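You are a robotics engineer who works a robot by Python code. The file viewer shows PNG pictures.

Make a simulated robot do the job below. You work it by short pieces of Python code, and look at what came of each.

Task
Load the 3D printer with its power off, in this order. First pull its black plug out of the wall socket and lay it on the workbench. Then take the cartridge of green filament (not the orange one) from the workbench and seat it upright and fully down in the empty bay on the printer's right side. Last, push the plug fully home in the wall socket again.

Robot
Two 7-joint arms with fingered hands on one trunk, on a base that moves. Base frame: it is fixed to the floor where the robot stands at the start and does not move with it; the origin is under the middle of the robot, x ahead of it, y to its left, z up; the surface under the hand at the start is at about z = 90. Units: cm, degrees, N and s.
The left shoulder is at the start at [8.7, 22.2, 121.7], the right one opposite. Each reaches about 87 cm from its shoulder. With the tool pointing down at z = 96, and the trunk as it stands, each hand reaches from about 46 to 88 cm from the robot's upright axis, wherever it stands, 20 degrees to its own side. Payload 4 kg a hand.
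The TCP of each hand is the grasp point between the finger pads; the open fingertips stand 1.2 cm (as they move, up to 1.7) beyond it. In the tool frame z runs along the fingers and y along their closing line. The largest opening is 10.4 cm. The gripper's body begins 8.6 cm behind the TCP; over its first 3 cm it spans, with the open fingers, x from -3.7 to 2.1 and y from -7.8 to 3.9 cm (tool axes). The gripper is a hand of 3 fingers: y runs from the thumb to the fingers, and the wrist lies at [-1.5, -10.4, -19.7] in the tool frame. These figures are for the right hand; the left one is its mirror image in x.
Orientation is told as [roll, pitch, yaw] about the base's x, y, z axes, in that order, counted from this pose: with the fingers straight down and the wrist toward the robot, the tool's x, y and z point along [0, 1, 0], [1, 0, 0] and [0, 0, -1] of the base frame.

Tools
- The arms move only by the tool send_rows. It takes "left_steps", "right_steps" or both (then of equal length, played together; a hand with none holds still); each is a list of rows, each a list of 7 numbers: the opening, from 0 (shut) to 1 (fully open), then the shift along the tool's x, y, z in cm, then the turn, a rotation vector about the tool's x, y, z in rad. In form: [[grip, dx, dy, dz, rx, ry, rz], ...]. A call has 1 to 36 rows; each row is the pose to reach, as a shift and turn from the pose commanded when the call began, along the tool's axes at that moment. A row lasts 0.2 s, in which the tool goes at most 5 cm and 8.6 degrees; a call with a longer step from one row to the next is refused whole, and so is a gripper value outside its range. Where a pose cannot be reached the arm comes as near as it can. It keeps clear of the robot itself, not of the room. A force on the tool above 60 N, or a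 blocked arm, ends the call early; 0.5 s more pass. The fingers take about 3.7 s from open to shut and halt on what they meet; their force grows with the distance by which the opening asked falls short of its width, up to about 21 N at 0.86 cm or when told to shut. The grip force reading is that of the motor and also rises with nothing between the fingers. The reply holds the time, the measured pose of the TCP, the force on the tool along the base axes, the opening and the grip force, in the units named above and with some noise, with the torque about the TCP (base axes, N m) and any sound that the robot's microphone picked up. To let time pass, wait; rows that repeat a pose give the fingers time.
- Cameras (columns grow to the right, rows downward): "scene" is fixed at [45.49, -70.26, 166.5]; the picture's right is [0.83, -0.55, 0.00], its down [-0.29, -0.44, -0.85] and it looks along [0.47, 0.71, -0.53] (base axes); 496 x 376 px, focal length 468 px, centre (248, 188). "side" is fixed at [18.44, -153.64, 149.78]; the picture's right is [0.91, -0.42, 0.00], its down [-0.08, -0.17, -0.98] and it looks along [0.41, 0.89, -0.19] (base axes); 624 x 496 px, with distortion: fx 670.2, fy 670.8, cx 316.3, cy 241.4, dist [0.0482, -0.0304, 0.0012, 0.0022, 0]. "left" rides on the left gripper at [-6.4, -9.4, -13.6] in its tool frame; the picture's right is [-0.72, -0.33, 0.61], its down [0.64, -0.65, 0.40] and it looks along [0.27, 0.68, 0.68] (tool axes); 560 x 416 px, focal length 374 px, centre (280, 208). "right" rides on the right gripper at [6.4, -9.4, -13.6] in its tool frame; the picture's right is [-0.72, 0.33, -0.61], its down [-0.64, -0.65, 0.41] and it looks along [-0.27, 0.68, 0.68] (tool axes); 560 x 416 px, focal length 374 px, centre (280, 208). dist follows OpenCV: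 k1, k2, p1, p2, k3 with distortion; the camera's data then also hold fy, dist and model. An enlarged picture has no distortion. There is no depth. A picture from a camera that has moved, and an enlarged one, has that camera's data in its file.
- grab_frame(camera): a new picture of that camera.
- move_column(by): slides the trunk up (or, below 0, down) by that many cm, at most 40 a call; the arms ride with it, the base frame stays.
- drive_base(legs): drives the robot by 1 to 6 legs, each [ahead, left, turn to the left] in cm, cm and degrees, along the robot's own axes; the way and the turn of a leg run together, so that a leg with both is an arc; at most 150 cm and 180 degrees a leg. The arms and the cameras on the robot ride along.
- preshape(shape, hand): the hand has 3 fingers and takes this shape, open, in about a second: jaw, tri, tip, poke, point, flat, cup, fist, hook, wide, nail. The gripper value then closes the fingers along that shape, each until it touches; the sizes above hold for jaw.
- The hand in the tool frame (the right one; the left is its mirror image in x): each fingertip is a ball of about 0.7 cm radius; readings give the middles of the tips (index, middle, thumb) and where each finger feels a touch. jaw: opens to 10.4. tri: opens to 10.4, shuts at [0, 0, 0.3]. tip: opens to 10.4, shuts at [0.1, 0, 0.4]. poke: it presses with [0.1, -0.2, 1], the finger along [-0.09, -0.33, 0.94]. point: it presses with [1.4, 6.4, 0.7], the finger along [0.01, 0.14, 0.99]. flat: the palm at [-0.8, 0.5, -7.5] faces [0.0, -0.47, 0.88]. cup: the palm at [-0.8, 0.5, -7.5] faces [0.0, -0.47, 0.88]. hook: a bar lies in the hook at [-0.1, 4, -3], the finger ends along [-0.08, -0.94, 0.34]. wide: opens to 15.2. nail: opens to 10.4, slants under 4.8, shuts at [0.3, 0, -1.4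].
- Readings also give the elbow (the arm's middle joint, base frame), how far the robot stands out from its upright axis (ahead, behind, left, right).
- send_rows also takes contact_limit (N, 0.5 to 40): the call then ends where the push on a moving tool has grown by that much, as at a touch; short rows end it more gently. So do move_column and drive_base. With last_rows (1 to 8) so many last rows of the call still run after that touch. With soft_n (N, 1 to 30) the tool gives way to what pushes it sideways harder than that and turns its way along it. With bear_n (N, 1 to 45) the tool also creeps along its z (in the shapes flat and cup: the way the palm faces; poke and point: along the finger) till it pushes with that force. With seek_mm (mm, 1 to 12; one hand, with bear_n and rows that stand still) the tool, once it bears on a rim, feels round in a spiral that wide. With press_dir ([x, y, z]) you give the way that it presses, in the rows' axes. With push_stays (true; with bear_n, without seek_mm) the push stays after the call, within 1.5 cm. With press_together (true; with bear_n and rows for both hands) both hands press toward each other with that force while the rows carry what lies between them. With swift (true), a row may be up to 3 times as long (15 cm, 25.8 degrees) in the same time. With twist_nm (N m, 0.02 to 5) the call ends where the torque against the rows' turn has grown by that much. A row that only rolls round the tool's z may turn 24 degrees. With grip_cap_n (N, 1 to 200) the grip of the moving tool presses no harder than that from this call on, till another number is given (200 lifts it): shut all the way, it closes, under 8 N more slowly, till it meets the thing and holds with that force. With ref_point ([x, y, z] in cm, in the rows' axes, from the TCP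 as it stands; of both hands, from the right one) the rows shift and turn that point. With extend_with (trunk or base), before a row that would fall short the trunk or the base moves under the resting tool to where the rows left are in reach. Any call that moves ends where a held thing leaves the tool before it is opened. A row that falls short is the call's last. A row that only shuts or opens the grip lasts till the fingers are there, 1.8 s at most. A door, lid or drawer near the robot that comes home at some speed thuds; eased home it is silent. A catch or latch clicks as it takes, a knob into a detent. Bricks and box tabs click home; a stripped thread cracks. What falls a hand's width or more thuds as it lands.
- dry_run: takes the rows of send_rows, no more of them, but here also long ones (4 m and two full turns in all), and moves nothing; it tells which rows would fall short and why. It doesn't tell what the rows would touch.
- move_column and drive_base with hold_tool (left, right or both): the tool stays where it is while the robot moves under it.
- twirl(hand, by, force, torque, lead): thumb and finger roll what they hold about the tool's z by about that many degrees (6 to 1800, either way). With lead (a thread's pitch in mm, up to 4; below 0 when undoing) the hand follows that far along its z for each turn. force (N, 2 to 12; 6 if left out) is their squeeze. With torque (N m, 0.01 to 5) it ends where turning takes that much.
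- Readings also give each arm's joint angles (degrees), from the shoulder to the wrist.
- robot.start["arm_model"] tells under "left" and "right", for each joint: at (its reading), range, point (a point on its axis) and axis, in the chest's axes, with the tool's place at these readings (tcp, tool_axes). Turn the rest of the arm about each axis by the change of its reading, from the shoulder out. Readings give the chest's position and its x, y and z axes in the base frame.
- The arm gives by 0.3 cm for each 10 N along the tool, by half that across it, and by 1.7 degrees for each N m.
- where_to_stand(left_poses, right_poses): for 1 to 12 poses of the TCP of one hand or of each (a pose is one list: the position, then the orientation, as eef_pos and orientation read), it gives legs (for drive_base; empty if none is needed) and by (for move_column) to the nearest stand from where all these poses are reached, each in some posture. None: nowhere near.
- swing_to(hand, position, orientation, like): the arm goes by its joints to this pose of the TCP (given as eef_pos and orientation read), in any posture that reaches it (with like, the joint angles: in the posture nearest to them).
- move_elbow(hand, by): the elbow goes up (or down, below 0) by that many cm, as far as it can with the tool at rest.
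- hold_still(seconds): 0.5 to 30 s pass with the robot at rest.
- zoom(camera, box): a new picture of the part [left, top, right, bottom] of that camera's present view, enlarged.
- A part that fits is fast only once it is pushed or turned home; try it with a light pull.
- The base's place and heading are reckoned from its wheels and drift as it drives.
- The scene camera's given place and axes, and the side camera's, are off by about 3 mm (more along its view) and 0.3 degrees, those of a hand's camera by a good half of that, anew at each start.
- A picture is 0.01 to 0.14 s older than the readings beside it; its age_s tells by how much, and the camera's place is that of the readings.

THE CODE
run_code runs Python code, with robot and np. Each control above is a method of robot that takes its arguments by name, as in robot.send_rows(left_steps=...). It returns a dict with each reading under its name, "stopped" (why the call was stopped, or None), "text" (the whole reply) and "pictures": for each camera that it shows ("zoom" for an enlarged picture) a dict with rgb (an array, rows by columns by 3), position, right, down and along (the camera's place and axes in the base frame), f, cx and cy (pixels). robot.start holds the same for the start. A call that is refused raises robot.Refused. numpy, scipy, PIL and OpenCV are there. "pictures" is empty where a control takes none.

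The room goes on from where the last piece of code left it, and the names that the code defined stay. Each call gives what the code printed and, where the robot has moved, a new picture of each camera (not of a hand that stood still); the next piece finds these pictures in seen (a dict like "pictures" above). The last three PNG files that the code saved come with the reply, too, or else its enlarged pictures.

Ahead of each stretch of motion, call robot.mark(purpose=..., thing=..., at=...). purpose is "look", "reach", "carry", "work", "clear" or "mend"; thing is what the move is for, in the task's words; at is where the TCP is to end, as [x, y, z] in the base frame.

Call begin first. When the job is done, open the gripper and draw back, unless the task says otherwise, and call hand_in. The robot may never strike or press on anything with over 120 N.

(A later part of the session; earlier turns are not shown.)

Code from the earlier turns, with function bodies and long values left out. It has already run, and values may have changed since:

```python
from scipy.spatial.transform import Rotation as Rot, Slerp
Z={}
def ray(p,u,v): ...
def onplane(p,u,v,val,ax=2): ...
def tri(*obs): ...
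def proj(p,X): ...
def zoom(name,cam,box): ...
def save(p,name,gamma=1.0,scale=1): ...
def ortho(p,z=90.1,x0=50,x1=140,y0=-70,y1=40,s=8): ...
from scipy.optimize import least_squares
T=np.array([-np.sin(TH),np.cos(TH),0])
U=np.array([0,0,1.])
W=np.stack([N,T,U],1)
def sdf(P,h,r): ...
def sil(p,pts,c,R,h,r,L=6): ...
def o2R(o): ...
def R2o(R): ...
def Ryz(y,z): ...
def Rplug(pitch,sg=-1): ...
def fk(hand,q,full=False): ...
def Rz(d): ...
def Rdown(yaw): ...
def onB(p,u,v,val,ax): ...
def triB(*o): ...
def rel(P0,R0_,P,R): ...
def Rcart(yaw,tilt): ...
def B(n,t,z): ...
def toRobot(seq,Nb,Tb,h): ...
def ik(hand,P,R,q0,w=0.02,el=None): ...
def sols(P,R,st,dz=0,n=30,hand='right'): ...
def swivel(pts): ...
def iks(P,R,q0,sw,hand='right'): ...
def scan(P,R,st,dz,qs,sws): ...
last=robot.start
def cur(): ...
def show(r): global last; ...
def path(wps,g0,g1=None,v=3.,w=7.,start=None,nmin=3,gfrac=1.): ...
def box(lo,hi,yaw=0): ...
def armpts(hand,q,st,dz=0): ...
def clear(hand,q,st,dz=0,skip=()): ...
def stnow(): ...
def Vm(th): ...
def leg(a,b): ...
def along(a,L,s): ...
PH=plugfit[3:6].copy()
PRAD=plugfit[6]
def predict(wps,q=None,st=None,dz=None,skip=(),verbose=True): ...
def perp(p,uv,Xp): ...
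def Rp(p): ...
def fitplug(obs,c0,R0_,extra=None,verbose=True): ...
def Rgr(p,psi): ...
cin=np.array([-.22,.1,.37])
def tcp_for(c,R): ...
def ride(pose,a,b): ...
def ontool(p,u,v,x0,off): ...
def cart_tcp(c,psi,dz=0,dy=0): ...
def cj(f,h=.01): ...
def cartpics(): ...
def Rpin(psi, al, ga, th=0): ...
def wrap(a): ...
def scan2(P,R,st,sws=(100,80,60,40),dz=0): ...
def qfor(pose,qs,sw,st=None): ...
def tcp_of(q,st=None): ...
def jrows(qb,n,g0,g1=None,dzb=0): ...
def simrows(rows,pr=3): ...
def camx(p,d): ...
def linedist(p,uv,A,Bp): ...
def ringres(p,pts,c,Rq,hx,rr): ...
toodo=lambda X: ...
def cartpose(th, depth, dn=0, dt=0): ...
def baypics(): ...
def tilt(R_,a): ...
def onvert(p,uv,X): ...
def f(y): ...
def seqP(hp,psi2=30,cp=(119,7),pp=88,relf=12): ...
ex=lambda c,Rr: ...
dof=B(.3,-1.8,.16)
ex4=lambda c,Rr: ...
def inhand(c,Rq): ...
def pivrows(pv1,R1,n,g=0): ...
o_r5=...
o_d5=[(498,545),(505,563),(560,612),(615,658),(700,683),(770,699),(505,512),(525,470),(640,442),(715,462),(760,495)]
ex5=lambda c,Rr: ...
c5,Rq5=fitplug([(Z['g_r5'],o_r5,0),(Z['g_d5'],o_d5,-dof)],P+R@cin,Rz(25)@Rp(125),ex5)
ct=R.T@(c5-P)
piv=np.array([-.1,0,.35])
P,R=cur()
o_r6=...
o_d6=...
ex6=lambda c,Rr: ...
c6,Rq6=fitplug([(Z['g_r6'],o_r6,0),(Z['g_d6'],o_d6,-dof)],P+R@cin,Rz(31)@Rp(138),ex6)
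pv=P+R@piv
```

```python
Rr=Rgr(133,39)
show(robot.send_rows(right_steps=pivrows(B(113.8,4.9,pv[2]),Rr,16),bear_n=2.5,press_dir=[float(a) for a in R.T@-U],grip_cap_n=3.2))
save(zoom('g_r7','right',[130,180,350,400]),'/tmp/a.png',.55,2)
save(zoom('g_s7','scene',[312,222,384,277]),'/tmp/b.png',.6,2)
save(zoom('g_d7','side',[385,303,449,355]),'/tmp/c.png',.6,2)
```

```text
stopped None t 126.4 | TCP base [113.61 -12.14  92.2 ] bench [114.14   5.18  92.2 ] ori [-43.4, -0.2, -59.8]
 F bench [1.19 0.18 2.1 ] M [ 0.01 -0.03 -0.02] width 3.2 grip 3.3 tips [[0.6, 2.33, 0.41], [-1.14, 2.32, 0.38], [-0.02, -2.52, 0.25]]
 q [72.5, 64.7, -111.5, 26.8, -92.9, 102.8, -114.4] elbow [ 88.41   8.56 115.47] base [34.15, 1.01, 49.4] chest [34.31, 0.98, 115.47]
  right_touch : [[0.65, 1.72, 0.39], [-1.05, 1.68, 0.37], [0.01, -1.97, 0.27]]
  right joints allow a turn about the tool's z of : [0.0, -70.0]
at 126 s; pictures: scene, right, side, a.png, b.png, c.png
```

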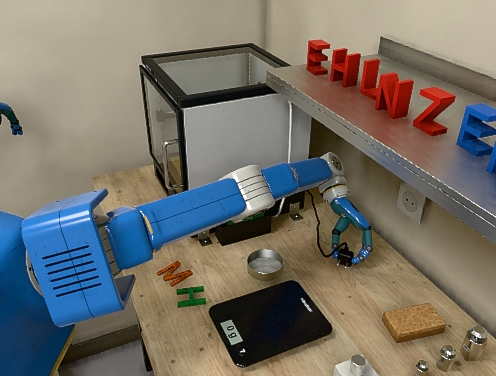

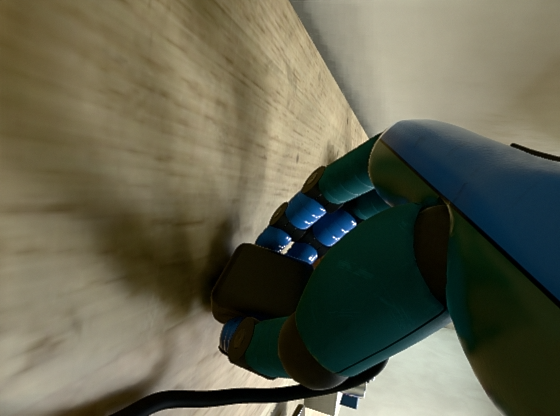

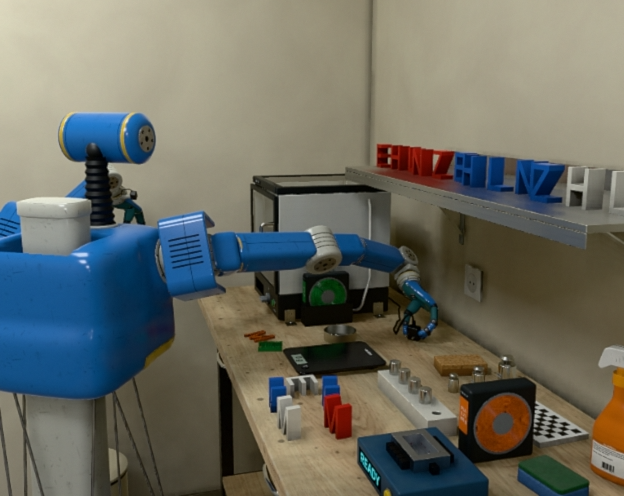

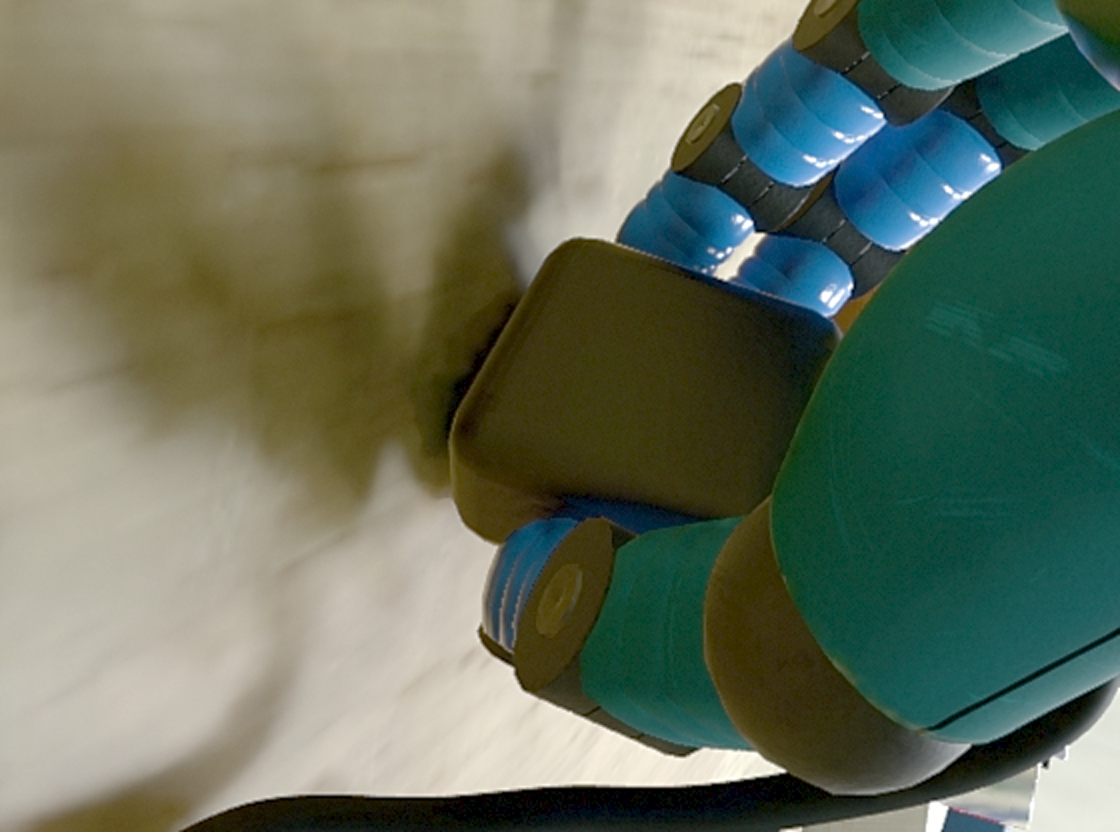

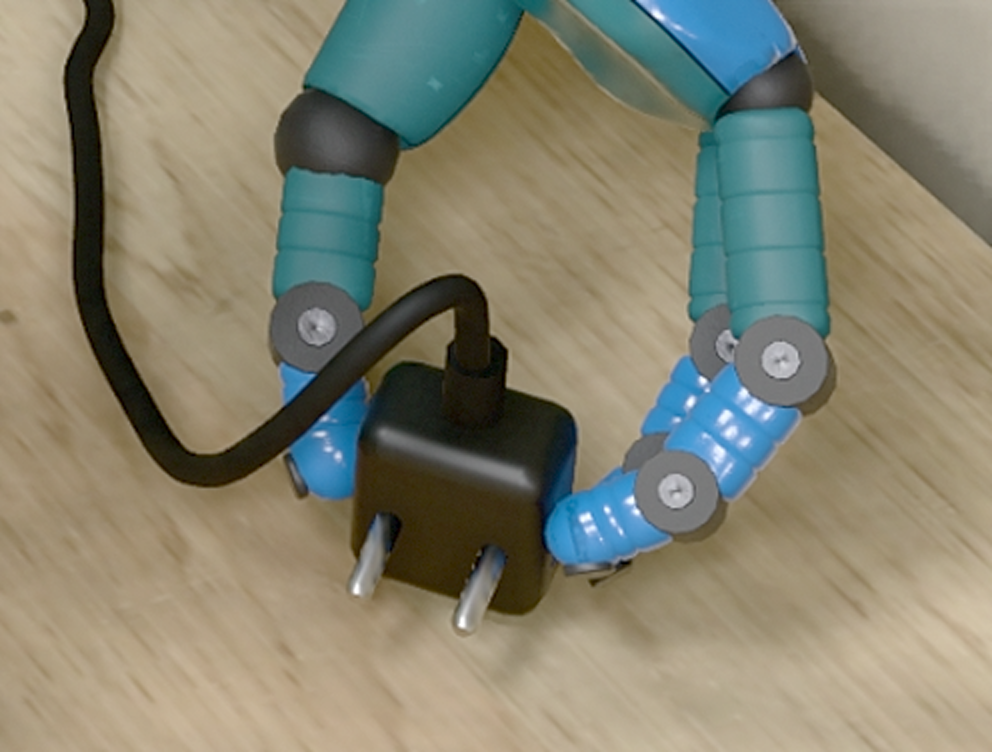

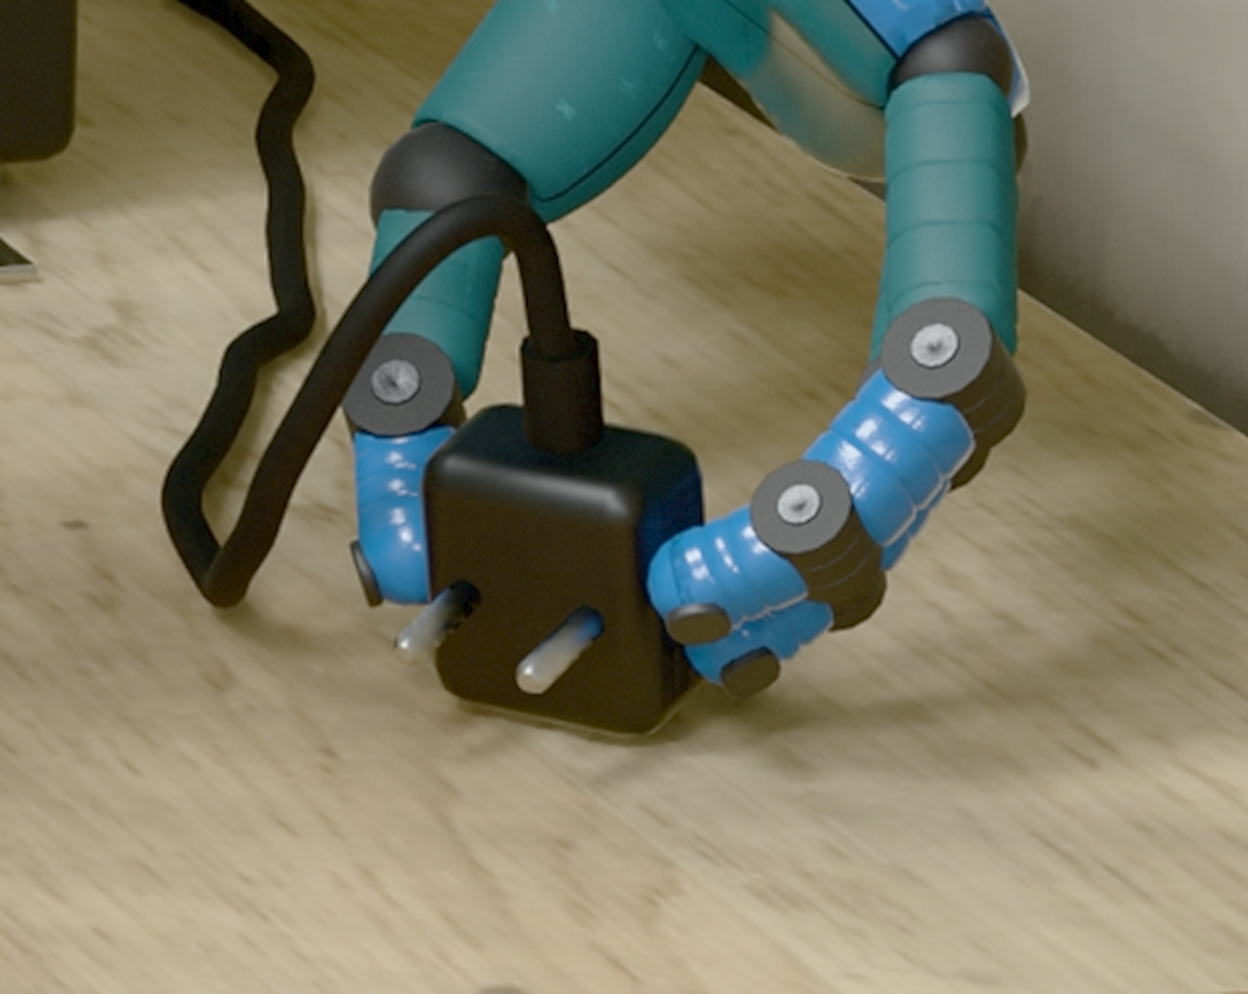

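```python
P,R=cur();pv=P+R@piv;print(pv@W)
Ra=Rgr(120,38);Rb=Rgr(100.5,36)
wps=[(B(114.2,5.1,92.55)-Ra@piv,Ra),(B(114.9,5.5,92.12)-Rb@piv,Rb)]
predict(wps,skip=('bench',))
show(robot.send_rows(right_steps=path(wps,0,v=2,w=6)))
P,R=cur()
show(robot.send_rows(right_steps=[[0,0,0,0,0,0,0]]*4,bear_n=4.6,press_dir=[float(a) for a in R.T@-U]))
P,R=cur();pv=P+R@piv;print(pv@W)
if last['right_ft_force'][2]>3:
    show(robot.send_rows(right_steps=pivrows(B(113.6,4.8,pv[2]-.12),Rgr(133,39),16),bear_n=4.6,press_dir=[float(a) for a in R.T@-U]))
save(zoom('g_r8','right',[130,180,350,400]),'/tmp/a.png',.55,2)
save(zoom('g_s8','scene',[312,222,384,277]),'/tmp/b.png',.6,2)
save(zoom('g_d8','side',[385,303,449,355]),'/tmp/c.png',.6,2)
```

```text
[113.9    4.99  92.01]
[114.41   5.26  92.8 ] [  79.   80. -110.   53.  -95.   97.  -95.] err 0.01 sw 52 (2.8, 'tube', 'fore')
[115.03   5.6   92.45] [  81.   93. -108.   73. -100.   86.  -75.] err 0.0 sw 57 (3.8, 'tube', 'fore')
stopped None t 128.5 | TCP base [114.37 -11.93  92.43] bench [114.86   5.51  92.43] ori [-10.5, 0.2, -62.9]
 F bench [-0.35 -0.36 -0.1 ] M [-0.    0.01  0.  ] width 3.27 grip 3.0 tips [[0.6, 2.33, 0.41], [-1.0, 2.25, 0.37], [-0.02, -2.52, 0.25]]
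 q [81.3, 92.8, -107.4, 72.5, -99.7, 85.5, -74.6] elbow [ 87.37  -4.78 123.89] base [34.15, 1.01, 49.4] chest [34.3, 0.93, 115.47]
  right_touch : [[0.52, 1.68, 0.41], [-1.11, 1.71, 0.43], [0.01, -1.87, 0.29]]
  right joints allow a turn about the tool's z of : [50.0, -80.0]
stopped None t 129.5 | TCP base [114.48 -11.93  92.34] bench [114.97   5.52  92.34] ori [-10.5, 0.1, -62.9]
 F bench [ 0.36 -0.35  3.4 ] M [-0.01 -0.02 -0.02] width 3.32 grip 3.2 tips [[0.56, 2.19, 0.39], [-1.0, 2.25, 0.37], [-0.02, -2.52, 0.25]]
 q [81.0, 92.6, -107.4, 72.4, -99.6, 85.3, -74.5] elbow [ 87.53  -4.74 123.84] base [34.15, 1.01, 49.4] chest [34.24, 0.96, 115.48]
  left_mean force : [-0.18, -0.17, 0.21]
  right_mean force : [-0.3, -0.34, 2.35]
  right_touch : [[0.62, 1.63, 0.43], [-0.97, 1.77, 0.32], [0.02, -1.89, 0.24]]
  right joints allow a turn about the tool's z of : [50.0, -80.0]
[114.84   5.43  92.01]
stopped None t 133.1 | TCP base [113.41 -12.23  92.03] bench [113.96   5.07  92.03] ori [-43.0, -0.1, -59.3]
 F bench [0.71 1.32 1.9 ] M [ 0.02 -0.01  0.02] width 3.23 grip 3.5 tips [[0.55, 2.36, 0.36], [-1.01, 2.31, 0.38], [-0.02, -2.52, 0.25]]
 q [73.0, 67.1, -110.4, 31.8, -93.8, 102.6, -111.8] elbow [ 88.64   7.48 116.48] base [34.15, 1.01, 49.4] chest [34.3, 1.08, 115.44]
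  right_touch : [[0.69, 1.7, 0.41], [-1.12, 1.69, 0.41], [0.04, -1.88, 0.29]]
  right joints allow a turn about the tool's z of : [0.0, -70.0]
at 133 s; pictures: scene, side, a.png, b.png, c.png
```

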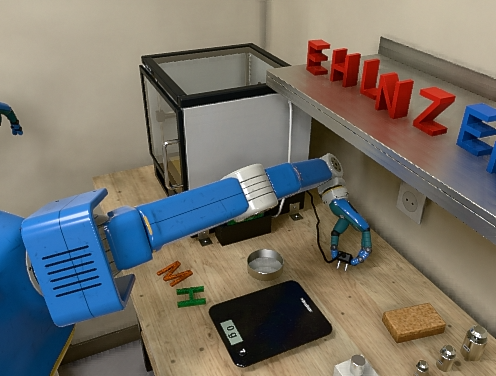

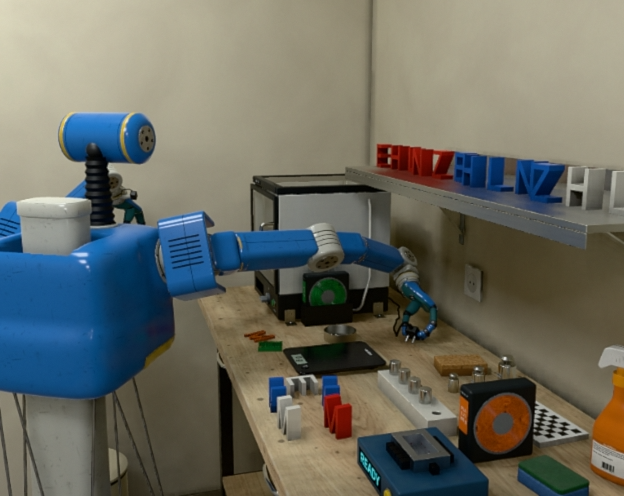

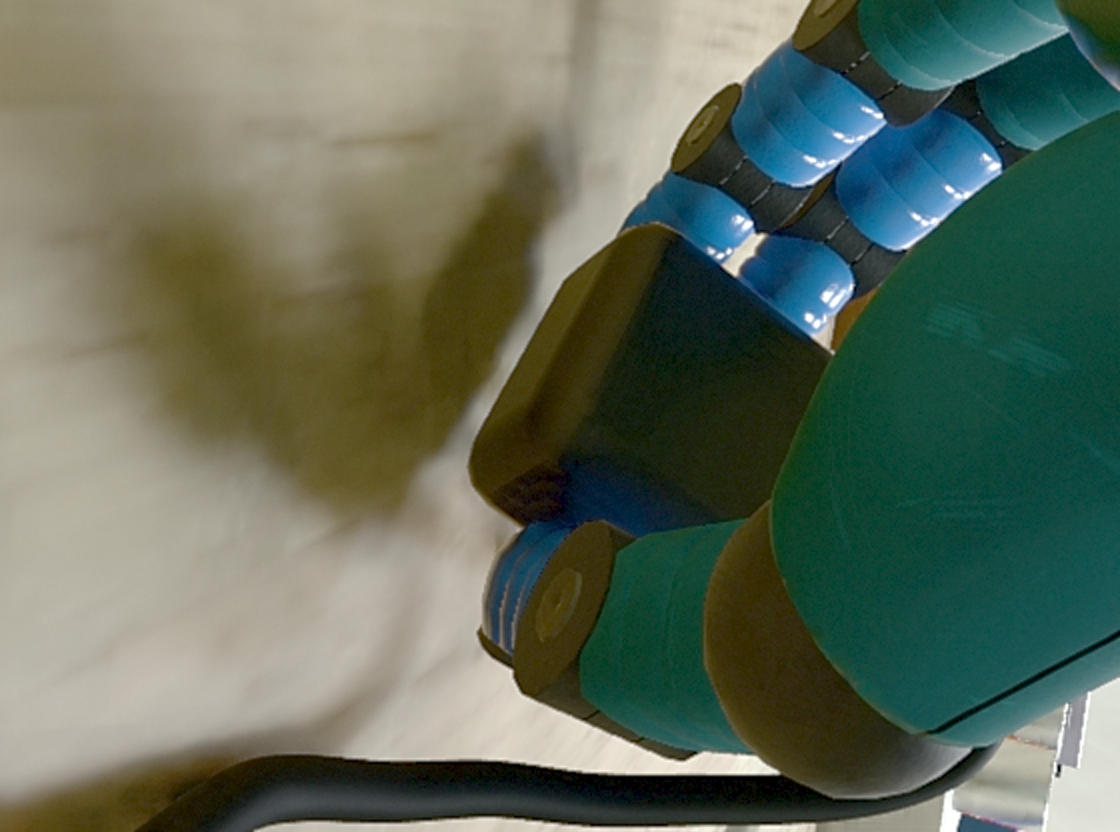

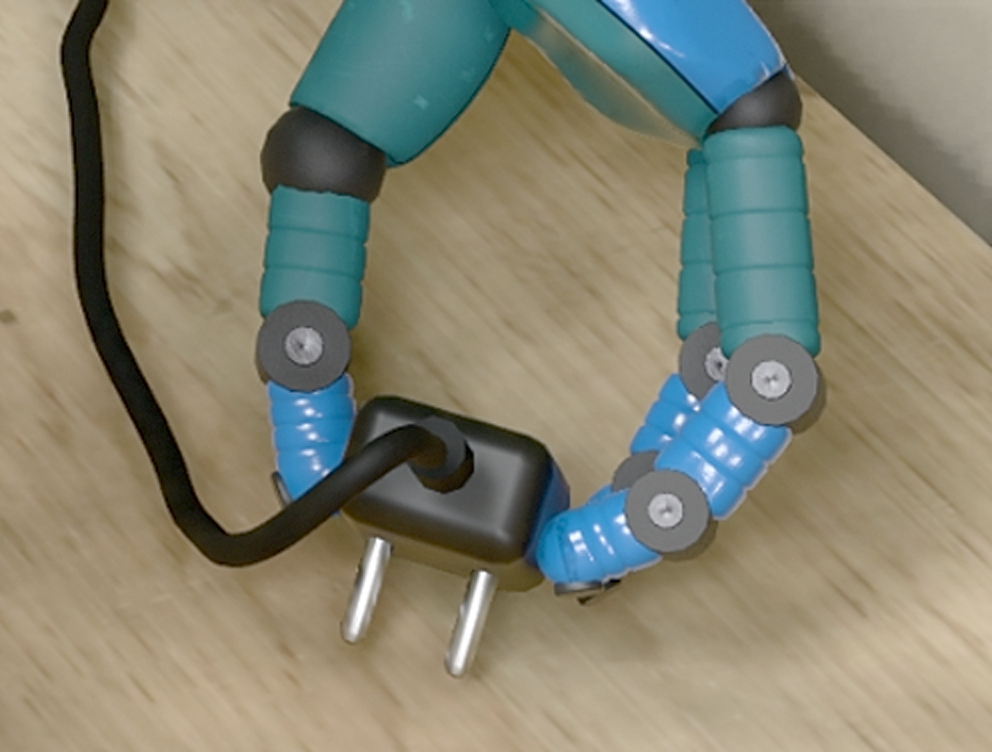

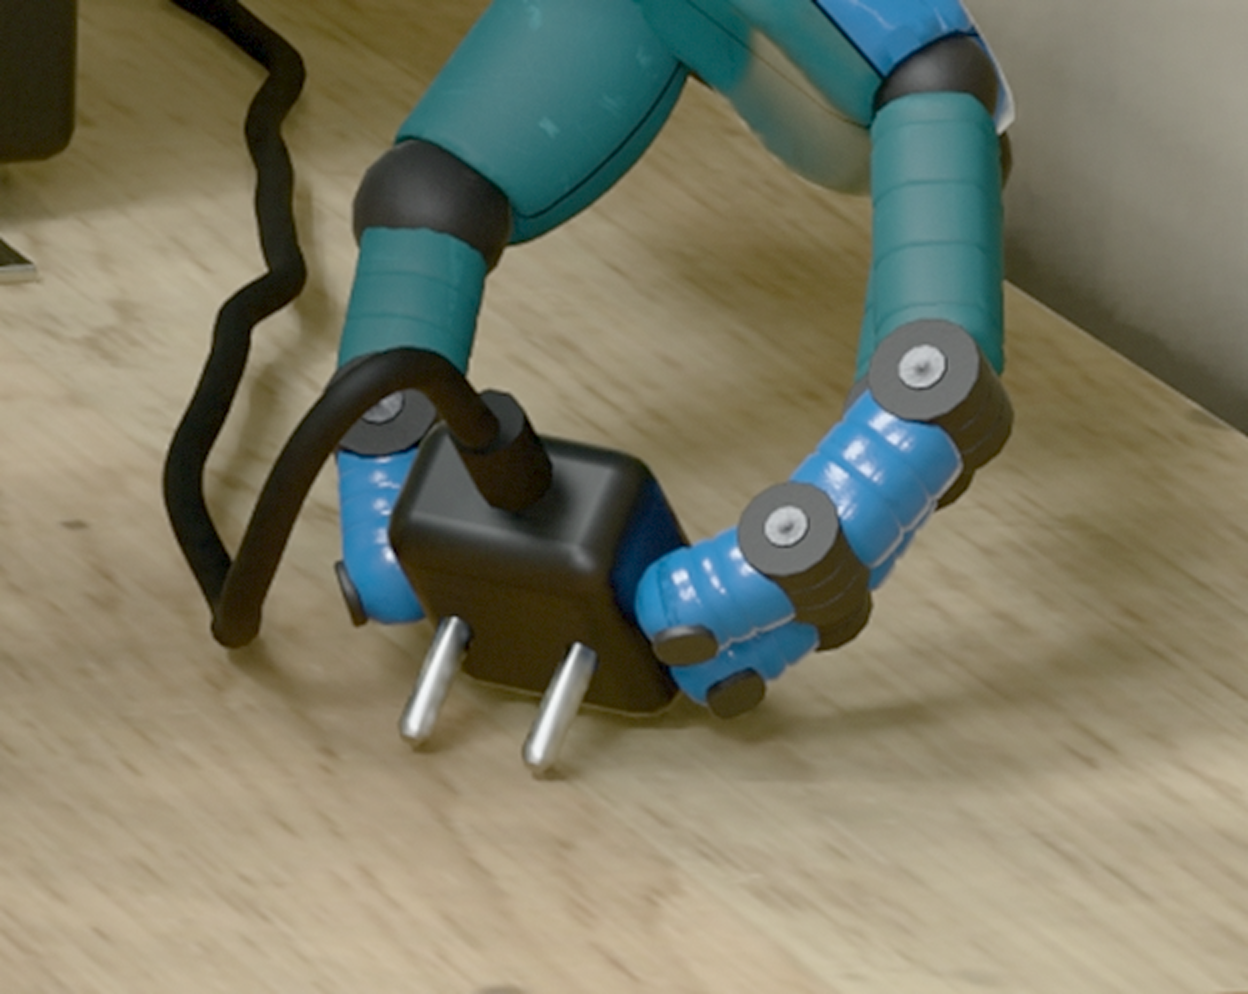

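```python
P,R=cur()
o_r8=[(468,470),(476,440),(520,360),(562,285),(622,232),(655,222),(685,236),(750,290),(820,343),(480,492),(520,523)]
o_d8=[(389,530),(395,505),(425,440),(400,560),(435,625),(475,676),(530,692),(640,712),(668,706),(560,437),(625,452),(648,467),(685,538)]
o_s8=[(385,395),(365,405),(450,414),(530,436),(552,458),(568,495),(520,590),(420,565),(360,535)]
ex8=lambda c,Rr:np.r_[perp(Z['g_d8'],(415,727),c-dof+Rr@[2.9,.95,0]),perp(Z['g_d8'],(539,755),c-dof+Rr@[2.9,-.95,0]),perp(Z['g_s8'],(352,631),c-dof+Rr@[2.9,.95,0]),perp(Z['g_s8'],(458,664),c-dof+Rr@[2.9,-.95,0])]
c8,Rq8=fitplug([(Z['g_r8'],o_r8,0),(Z['g_d8'],o_d8,-dof),(Z['g_s8'],o_s8,-dof)],P+R@cin,Rz(39)@Rp(138),ex8);inhand(c8,Rq8)
print([(Rq8.T@(P+R@np.array(t)-c8)).round(2) for t in last['right_fingertips']])
c8b,Rq8b=fitplug([(Z['g_r8'],o_r8,0)],P+R@cin,Rz(39)@Rp(138),lambda c,Rr:np.r_[R[:,1]@(c-P)+.1,Rr[:,0]@R[:,1],Rr[:,2]@R[:,1]]);inhand(c8b,Rq8b)
save(zoom('cartchk','side',[285,255,375,335]),'/tmp/a.png',.6,2)
wps=[(B(114.2,5.2,93.6),Rgr(122,38)),(B(118.5,5.2,99.5),Rgr(70,22)),(B(122.8,3.8,105.3),Rgr(12,3)),(B(123.4,3.4,105.25),Rplug(-3))]
predict(wps,skip=('bench',))
```

```text
plug [113.4    4.73  92.36] yaw,roll,pitch [ 39.81   0.47 137.13] res 0.13748060906684167 0.06430060950779828
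in tool: c [-0.7  -0.09  0.2 ] pins [-0.07 -0.    1.  ] y [-0.01 -1.   -0.  ] rel -4.1
[array([ 0.06, -2.47,  1.22]), array([ 0.2 , -2.4 , -0.33]), array([0.  , 2.42, 0.71])]
plug [113.31   4.74  92.39] yaw,roll,pitch [ 40.12  -1.11 139.29] res 0.07098932344735742 0.03448799431067345
in tool: c [-0.76 -0.15  0.22] pins [-0.11  0.02  0.99] y [ 0.   -1.    0.02] rel -6.3
[114.2   5.2  93.6] [  79.   79. -109.   51.  -95.   99.  -98.] err 0.0 sw 53 (2.7, 'tube', 'fore')
[118.5   5.2  99.5] [  86.  105. -104.   87. -113.   81.  -45.] err 0.0 sw 65 (3.7, 'tube', 'fore')
[122.8   3.8 105.3] [  78.  102. -108.   95. -154.   89.   25.] err 0.0 sw 57 (5.0, 'shelf', 'fore')
[123.4    3.4  105.25] [  73.   95. -110.   89. -161.   95.   40.] err 0.0 sw 51 (4.1, 'dish', 'fore')
at 133 s; pictures: a.png
```

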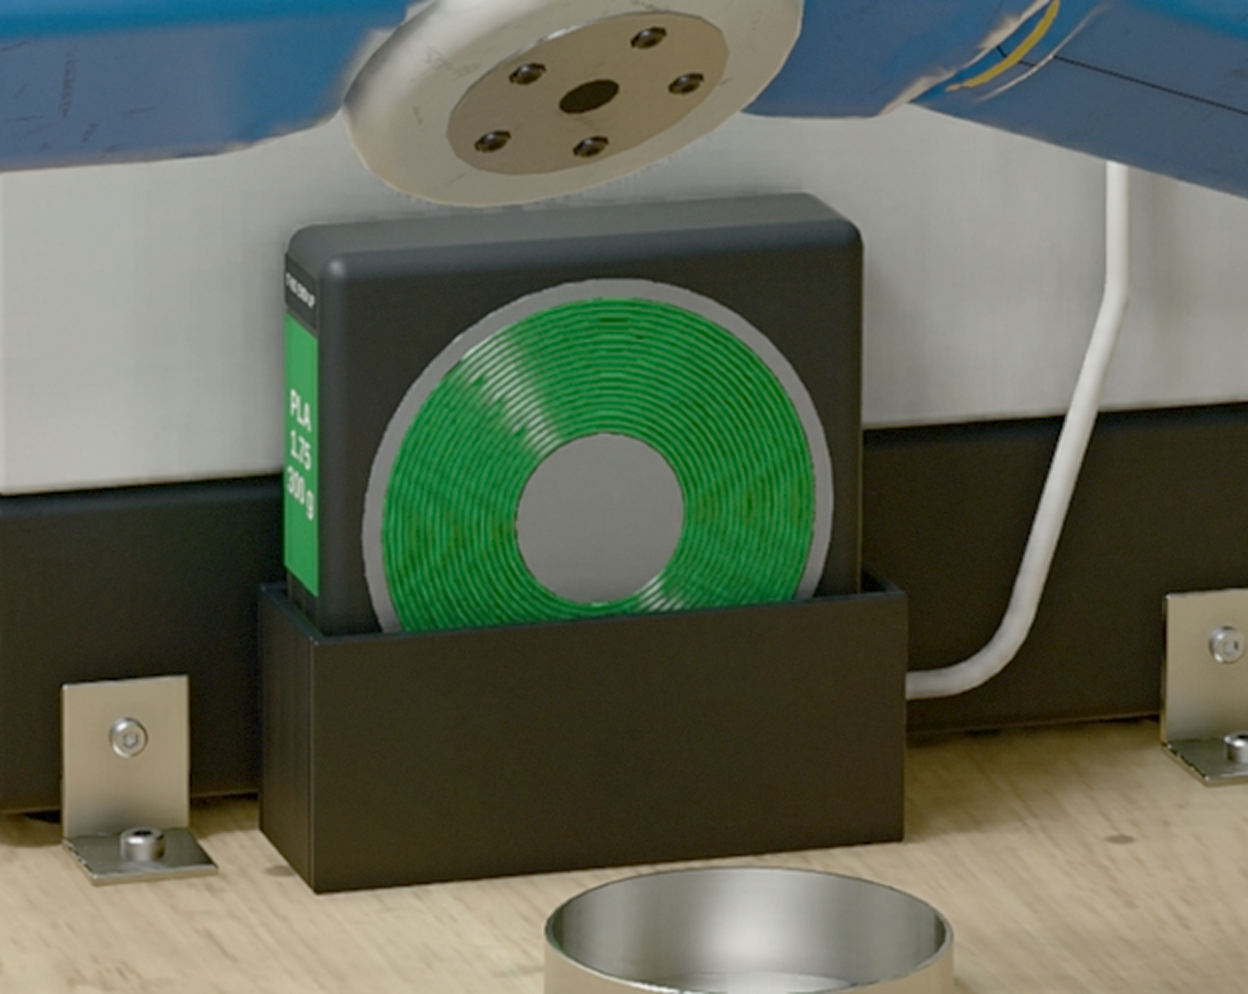

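```python
ct=np.array([-.72,-.1,.2]);Re=Rplug(0)
wps=[(B(114.2,5.2,94),Rgr(122,38)),(B(118,5.2,100.5),Rgr(72,22)),(B(122.6,3.8,105.7),Rgr(14,3)),(B(123.6,3.35,105.2)-Re@ct,Re)]
predict(wps,skip=('bench',))
robot.mark(purpose='carry',thing='black plug',at=[float(a) for a in wps[-1][0]])
rows=[[0,0,0,0,0,0,0]]*3+path(wps,0,v=2.5,w=6.5)
t=robot.dry_run(right_steps=rows)['text'];print(t,len(rows))
if t.startswith('every row'):
    show(robot.send_rows(right_steps=rows,grip_cap_n=200))
    save(zoom('i_r1','right',[130,150,350,370]),'/tmp/a.png',.55,2)
    save(zoom('i_s1','scene',[365,170,445,235]),'/tmp/b.png',.6,2)
    save(zoom('i_d1','side',[425,255,500,315]),'/tmp/c.png',.6,2)
```

```text
[114.2   5.2  94. ] [  79.   80. -109.   51.  -96.  100.  -98.] err 0.0 sw 53 (2.7, 'tube', 'fore')
[118.    5.2 100.5] [  88.  106. -103.   86. -112.   84.  -47.] err 0.0 sw 67 (3.6, 'shelf', 'fore')
[122.6   3.8 105.7] [  80.  103. -108.   96. -153.   89.   22.] err 0.0 sw 58 (4.2, 'shelf', 'fore')
[123.4    3.25 105.92] [  75.   97. -110.   91. -159.   94.   37.] err 0.0 sw 52 (4.5, 'cart', 'fore')
every row is in reach
right fingertips at the last pose, as now bent (base frame): [[122.3, -17.9, 106.4], [122.3, -17.9, 104.7], [122.9, -13.2, 105.8]] 28
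stopped None t 139.2 | TCP base [122.38 -15.58 105.83] bench [123.33   3.11 105.83] ori [89.8, 0.3, -99.0]
 F bench [-0.18 -0.13 -0.6 ] M [-0.02  0.03 -0.02] width 2.85 grip 21.6 tips [[0.45, 2.16, 0.38], [-1.07, 2.23, 0.38], [0.0, -2.39, 0.26]]
 q [74.8, 96.4, -109.9, 90.3, -159.1, 94.3, 37.3] elbow [ 87.44  -7.21 122.96] base [34.15, 1.01, 49.4] chest [34.21, 0.96, 115.45]
  right_touch : [[0.46, 1.67, 0.44], [-1.04, 1.71, 0.42], [0.0, -1.86, 0.37]]
  right joints allow a turn about the tool's z of : [170.0, -30.0]
at 139 s; pictures: scene, right, side, a.png, b.png, c.png
```

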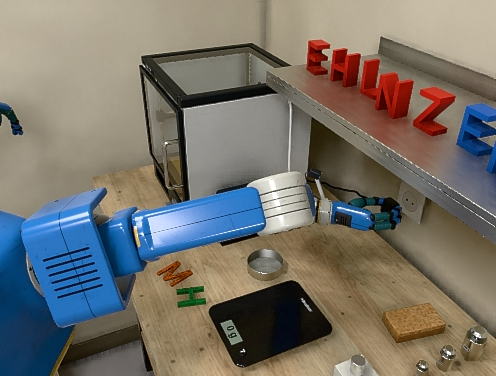

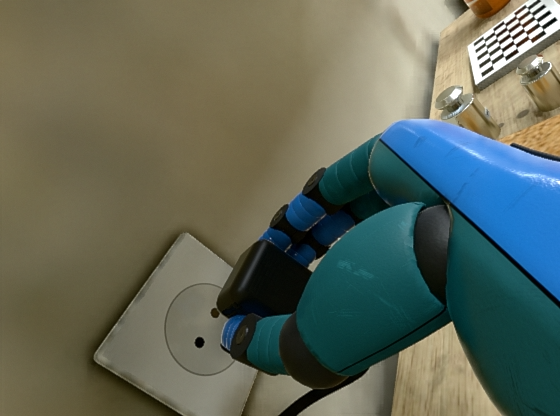

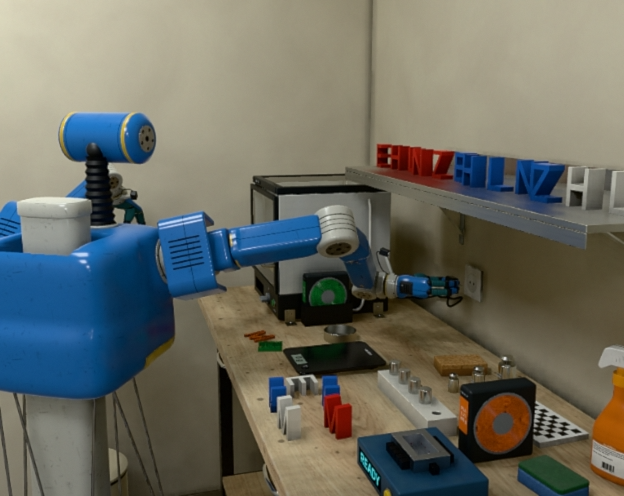

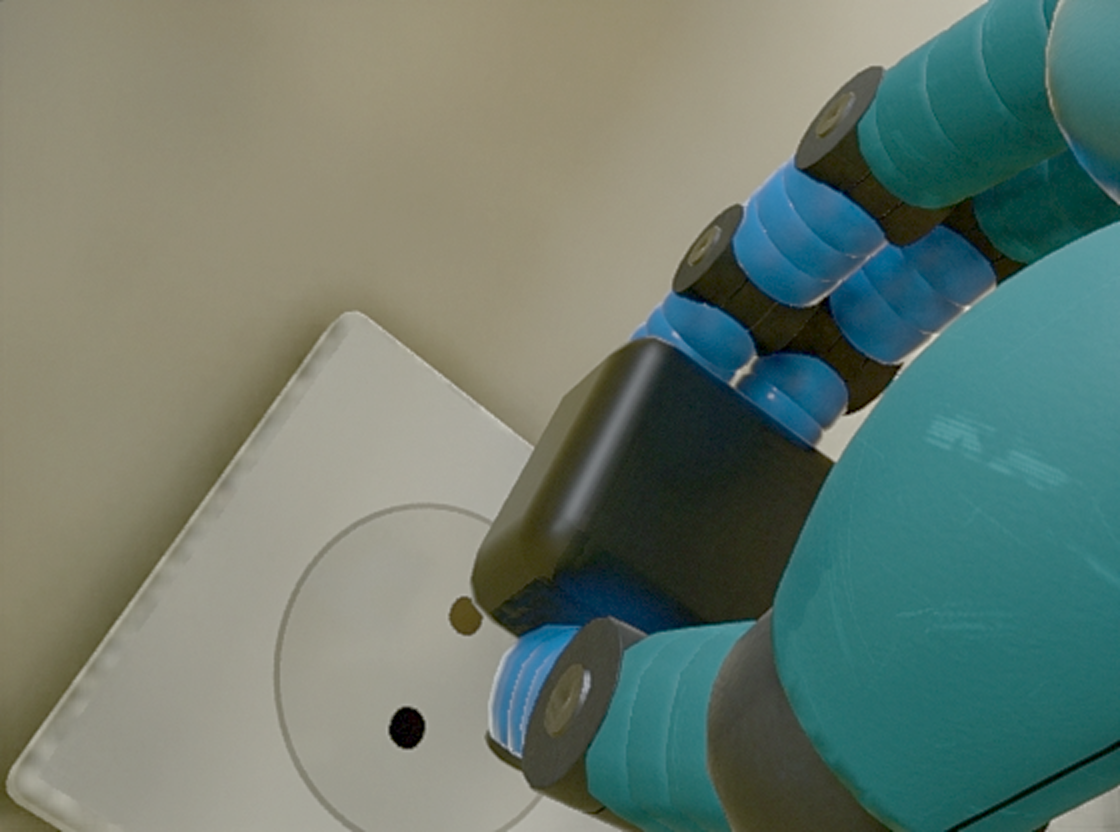

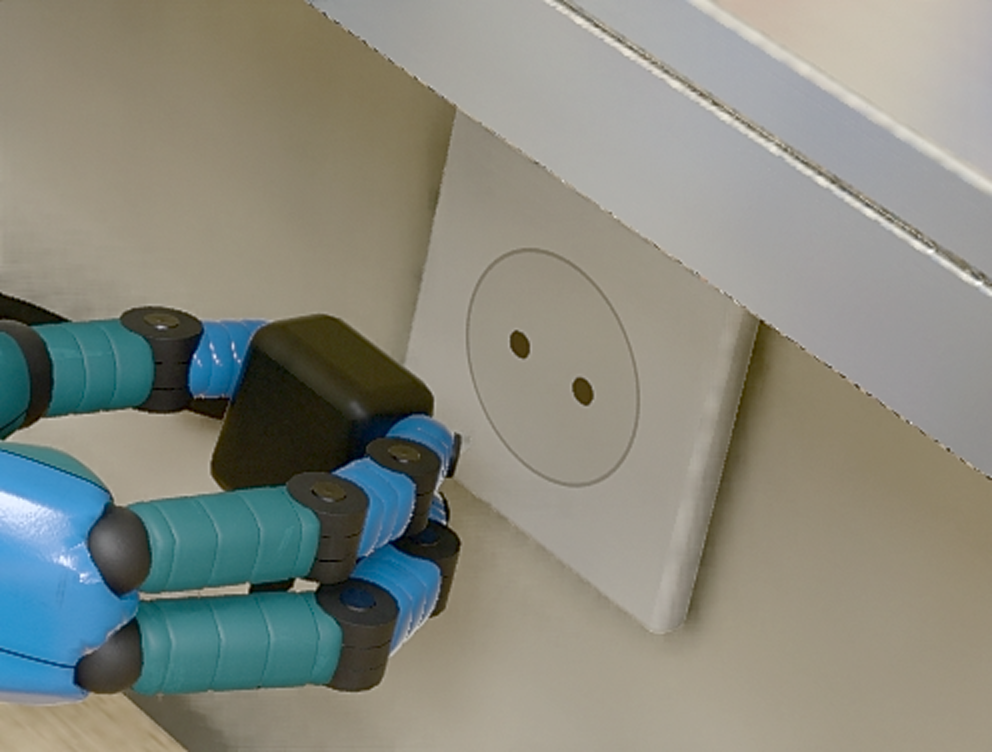

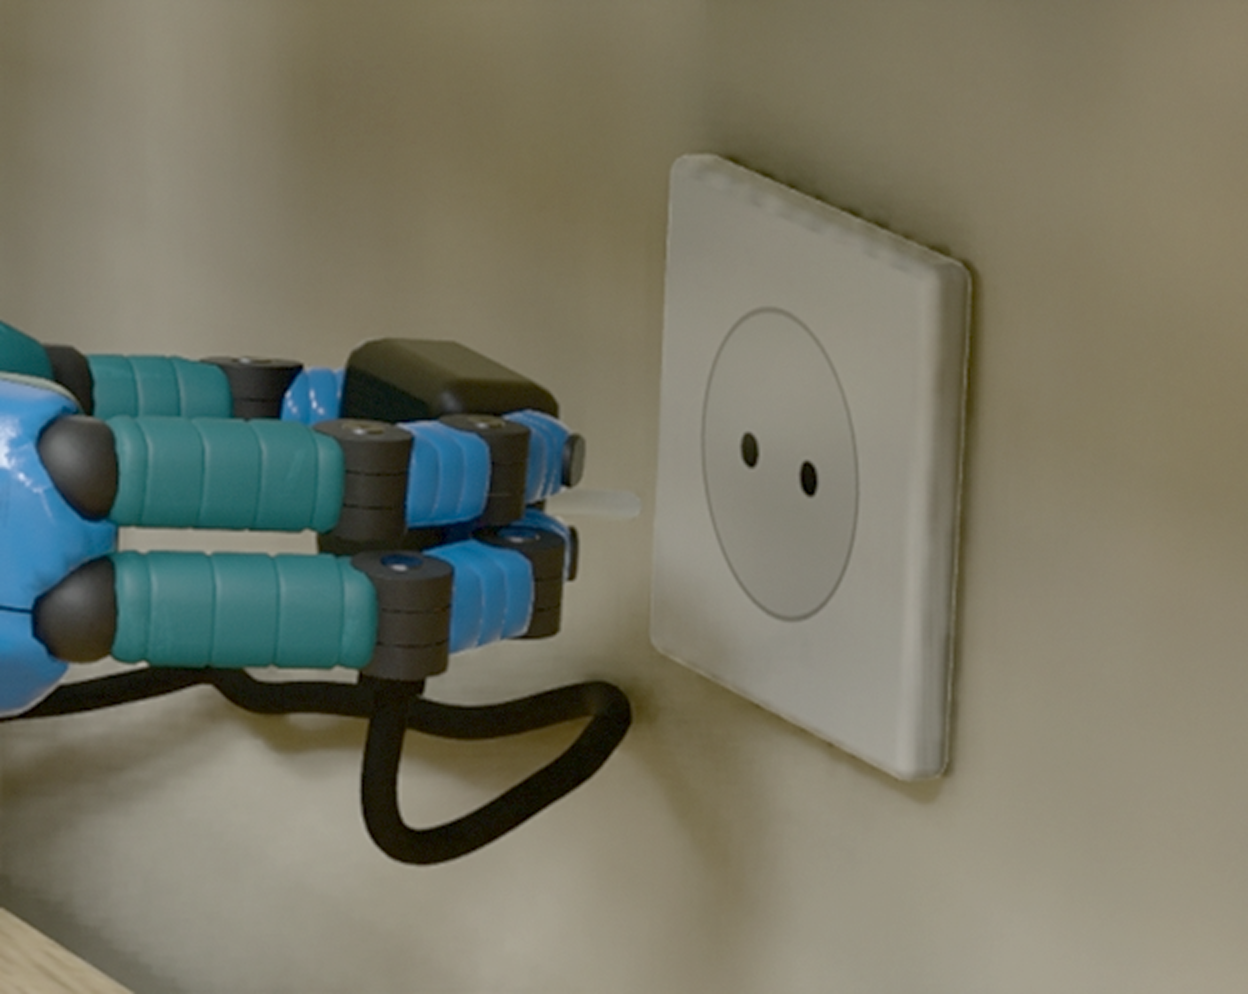

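```python
def jointfit(obs,holes,pins,H0,rel0=-6):
    P,R=cur();c0_=P+R@ct;R0_=R@Rplug(0).T@Rp(-rel0)
    def un(x):
        return c0_+x[:3],Rot.from_rotvec(x[3:6]/3).as_matrix()@R0_,H0+x[6:9],{'r':np.zeros(3),'s':-dof+x[9:12],'d':-dof+x[12:15]}
    def f(x):
        c,Rq,H,off=un(x);o=lambda k:off[k[2]]
        out=[sil(Z[k],np.array(p)/2,c+o(k),Rq,PH,PRAD) for k,p in obs.items()]
        out+=[2*perp(Z[k],uv,H+s*.95*T+o(k)) for k,s,uv in holes]
        out+=[2*perp(Z[k],uv,c+Rq@[2.9,s*.95,0]+o(k)) for k,s,uv in pins]
        out+=[[.5*(R[:,1]@(c-P)+.1)],.1*x[9:15],.01*x[3:9]]
        return np.concatenate(out)
    J=lambda x:np.stack([(f(x+e*.01)-f(x-e*.01))/.02 for e in np.eye(15)],1)
    s=least_squares(f,np.zeros(15),jac=J);c,Rq,H,off=un(s.x)
    print('plug',c@W,'yaw,roll,pitch',Rot.from_matrix(W.T@Rq).as_euler('ZXY',degrees=True),'res',np.abs(s.fun).max().round(3),s.fun.std().round(3))
    print('holes',H@W,'tip->hole',(H-c-Rq@[3.1,0,0])@W,'offs',off['s']@W,off['d']@W);inhand(c,Rq)
    return c,Rq,H,off
obs={'i_r1':[(471,580),(478,552),(520,470),(562,398),(622,346),(650,336),(680,350),(750,400),(820,453),(480,603),(515,636)],
'i_s1':[(211,468),(222,488),(230,400),(252,342),(270,322),(322,314),(345,324),(390,356),(425,383),(434,405)],
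'i_d1':[(346,370),(355,350),(380,338),(440,340),(470,348),(540,386),(557,405),(318,540)]}
holes=[('i_r1',1,(407,727)),('i_r1',-1,(465,615)),('i_s1',1,(519.5,344)),('i_s1',-1,(583,391)),('i_d1',1,(749.5,449.5)),('i_d1',-1,(809,478.5))]
c9,Rq9,H9,off9=jointfit(obs,holes,[('i_d1',-1,(626,505))],B(129.3,3.4,105.1))
_=jointfit(obs,holes,[],B(129.3,3.4,105.1))
save(Z['plug_scene2'],'/tmp/a.png',.6,2);save(Z['plug_side2'],'/tmp/b.png',.6,2)
save(zoom('i_d1b','side',[440,270,480,302]),'/tmp/c.png',.6,2)
```

```text
plug [123.12   3.33 105.33] yaw,roll,pitch [0.95 1.24 7.48] res 0.072 0.021
holes [129.31   3.59 105.07] tip->hole [3.12 0.2  0.15] offs [-0.06  1.8  -0.29] [-0.23  1.84 -0.36]
in tool: c [-0.51 -0.21 -0.2 ] pins [-0.13 -0.02  0.99] y [ 0.02 -1.   -0.02] rel -7.3
plug [123.13   3.33 105.32] yaw,roll,pitch [0.07 0.98 7.67] res 0.069 0.019
holes [129.3    3.59 105.08] tip->hole [3.1  0.25 0.17] offs [-0.14  1.72 -0.23] [-0.29  1.71 -0.33]
in tool: c [-0.51 -0.21 -0.2 ] pins [-0.13 -0.01  0.99] y [ 0.01 -1.   -0.01] rel -7.5
at 139 s; pictures: a.png, b.png, c.png
```

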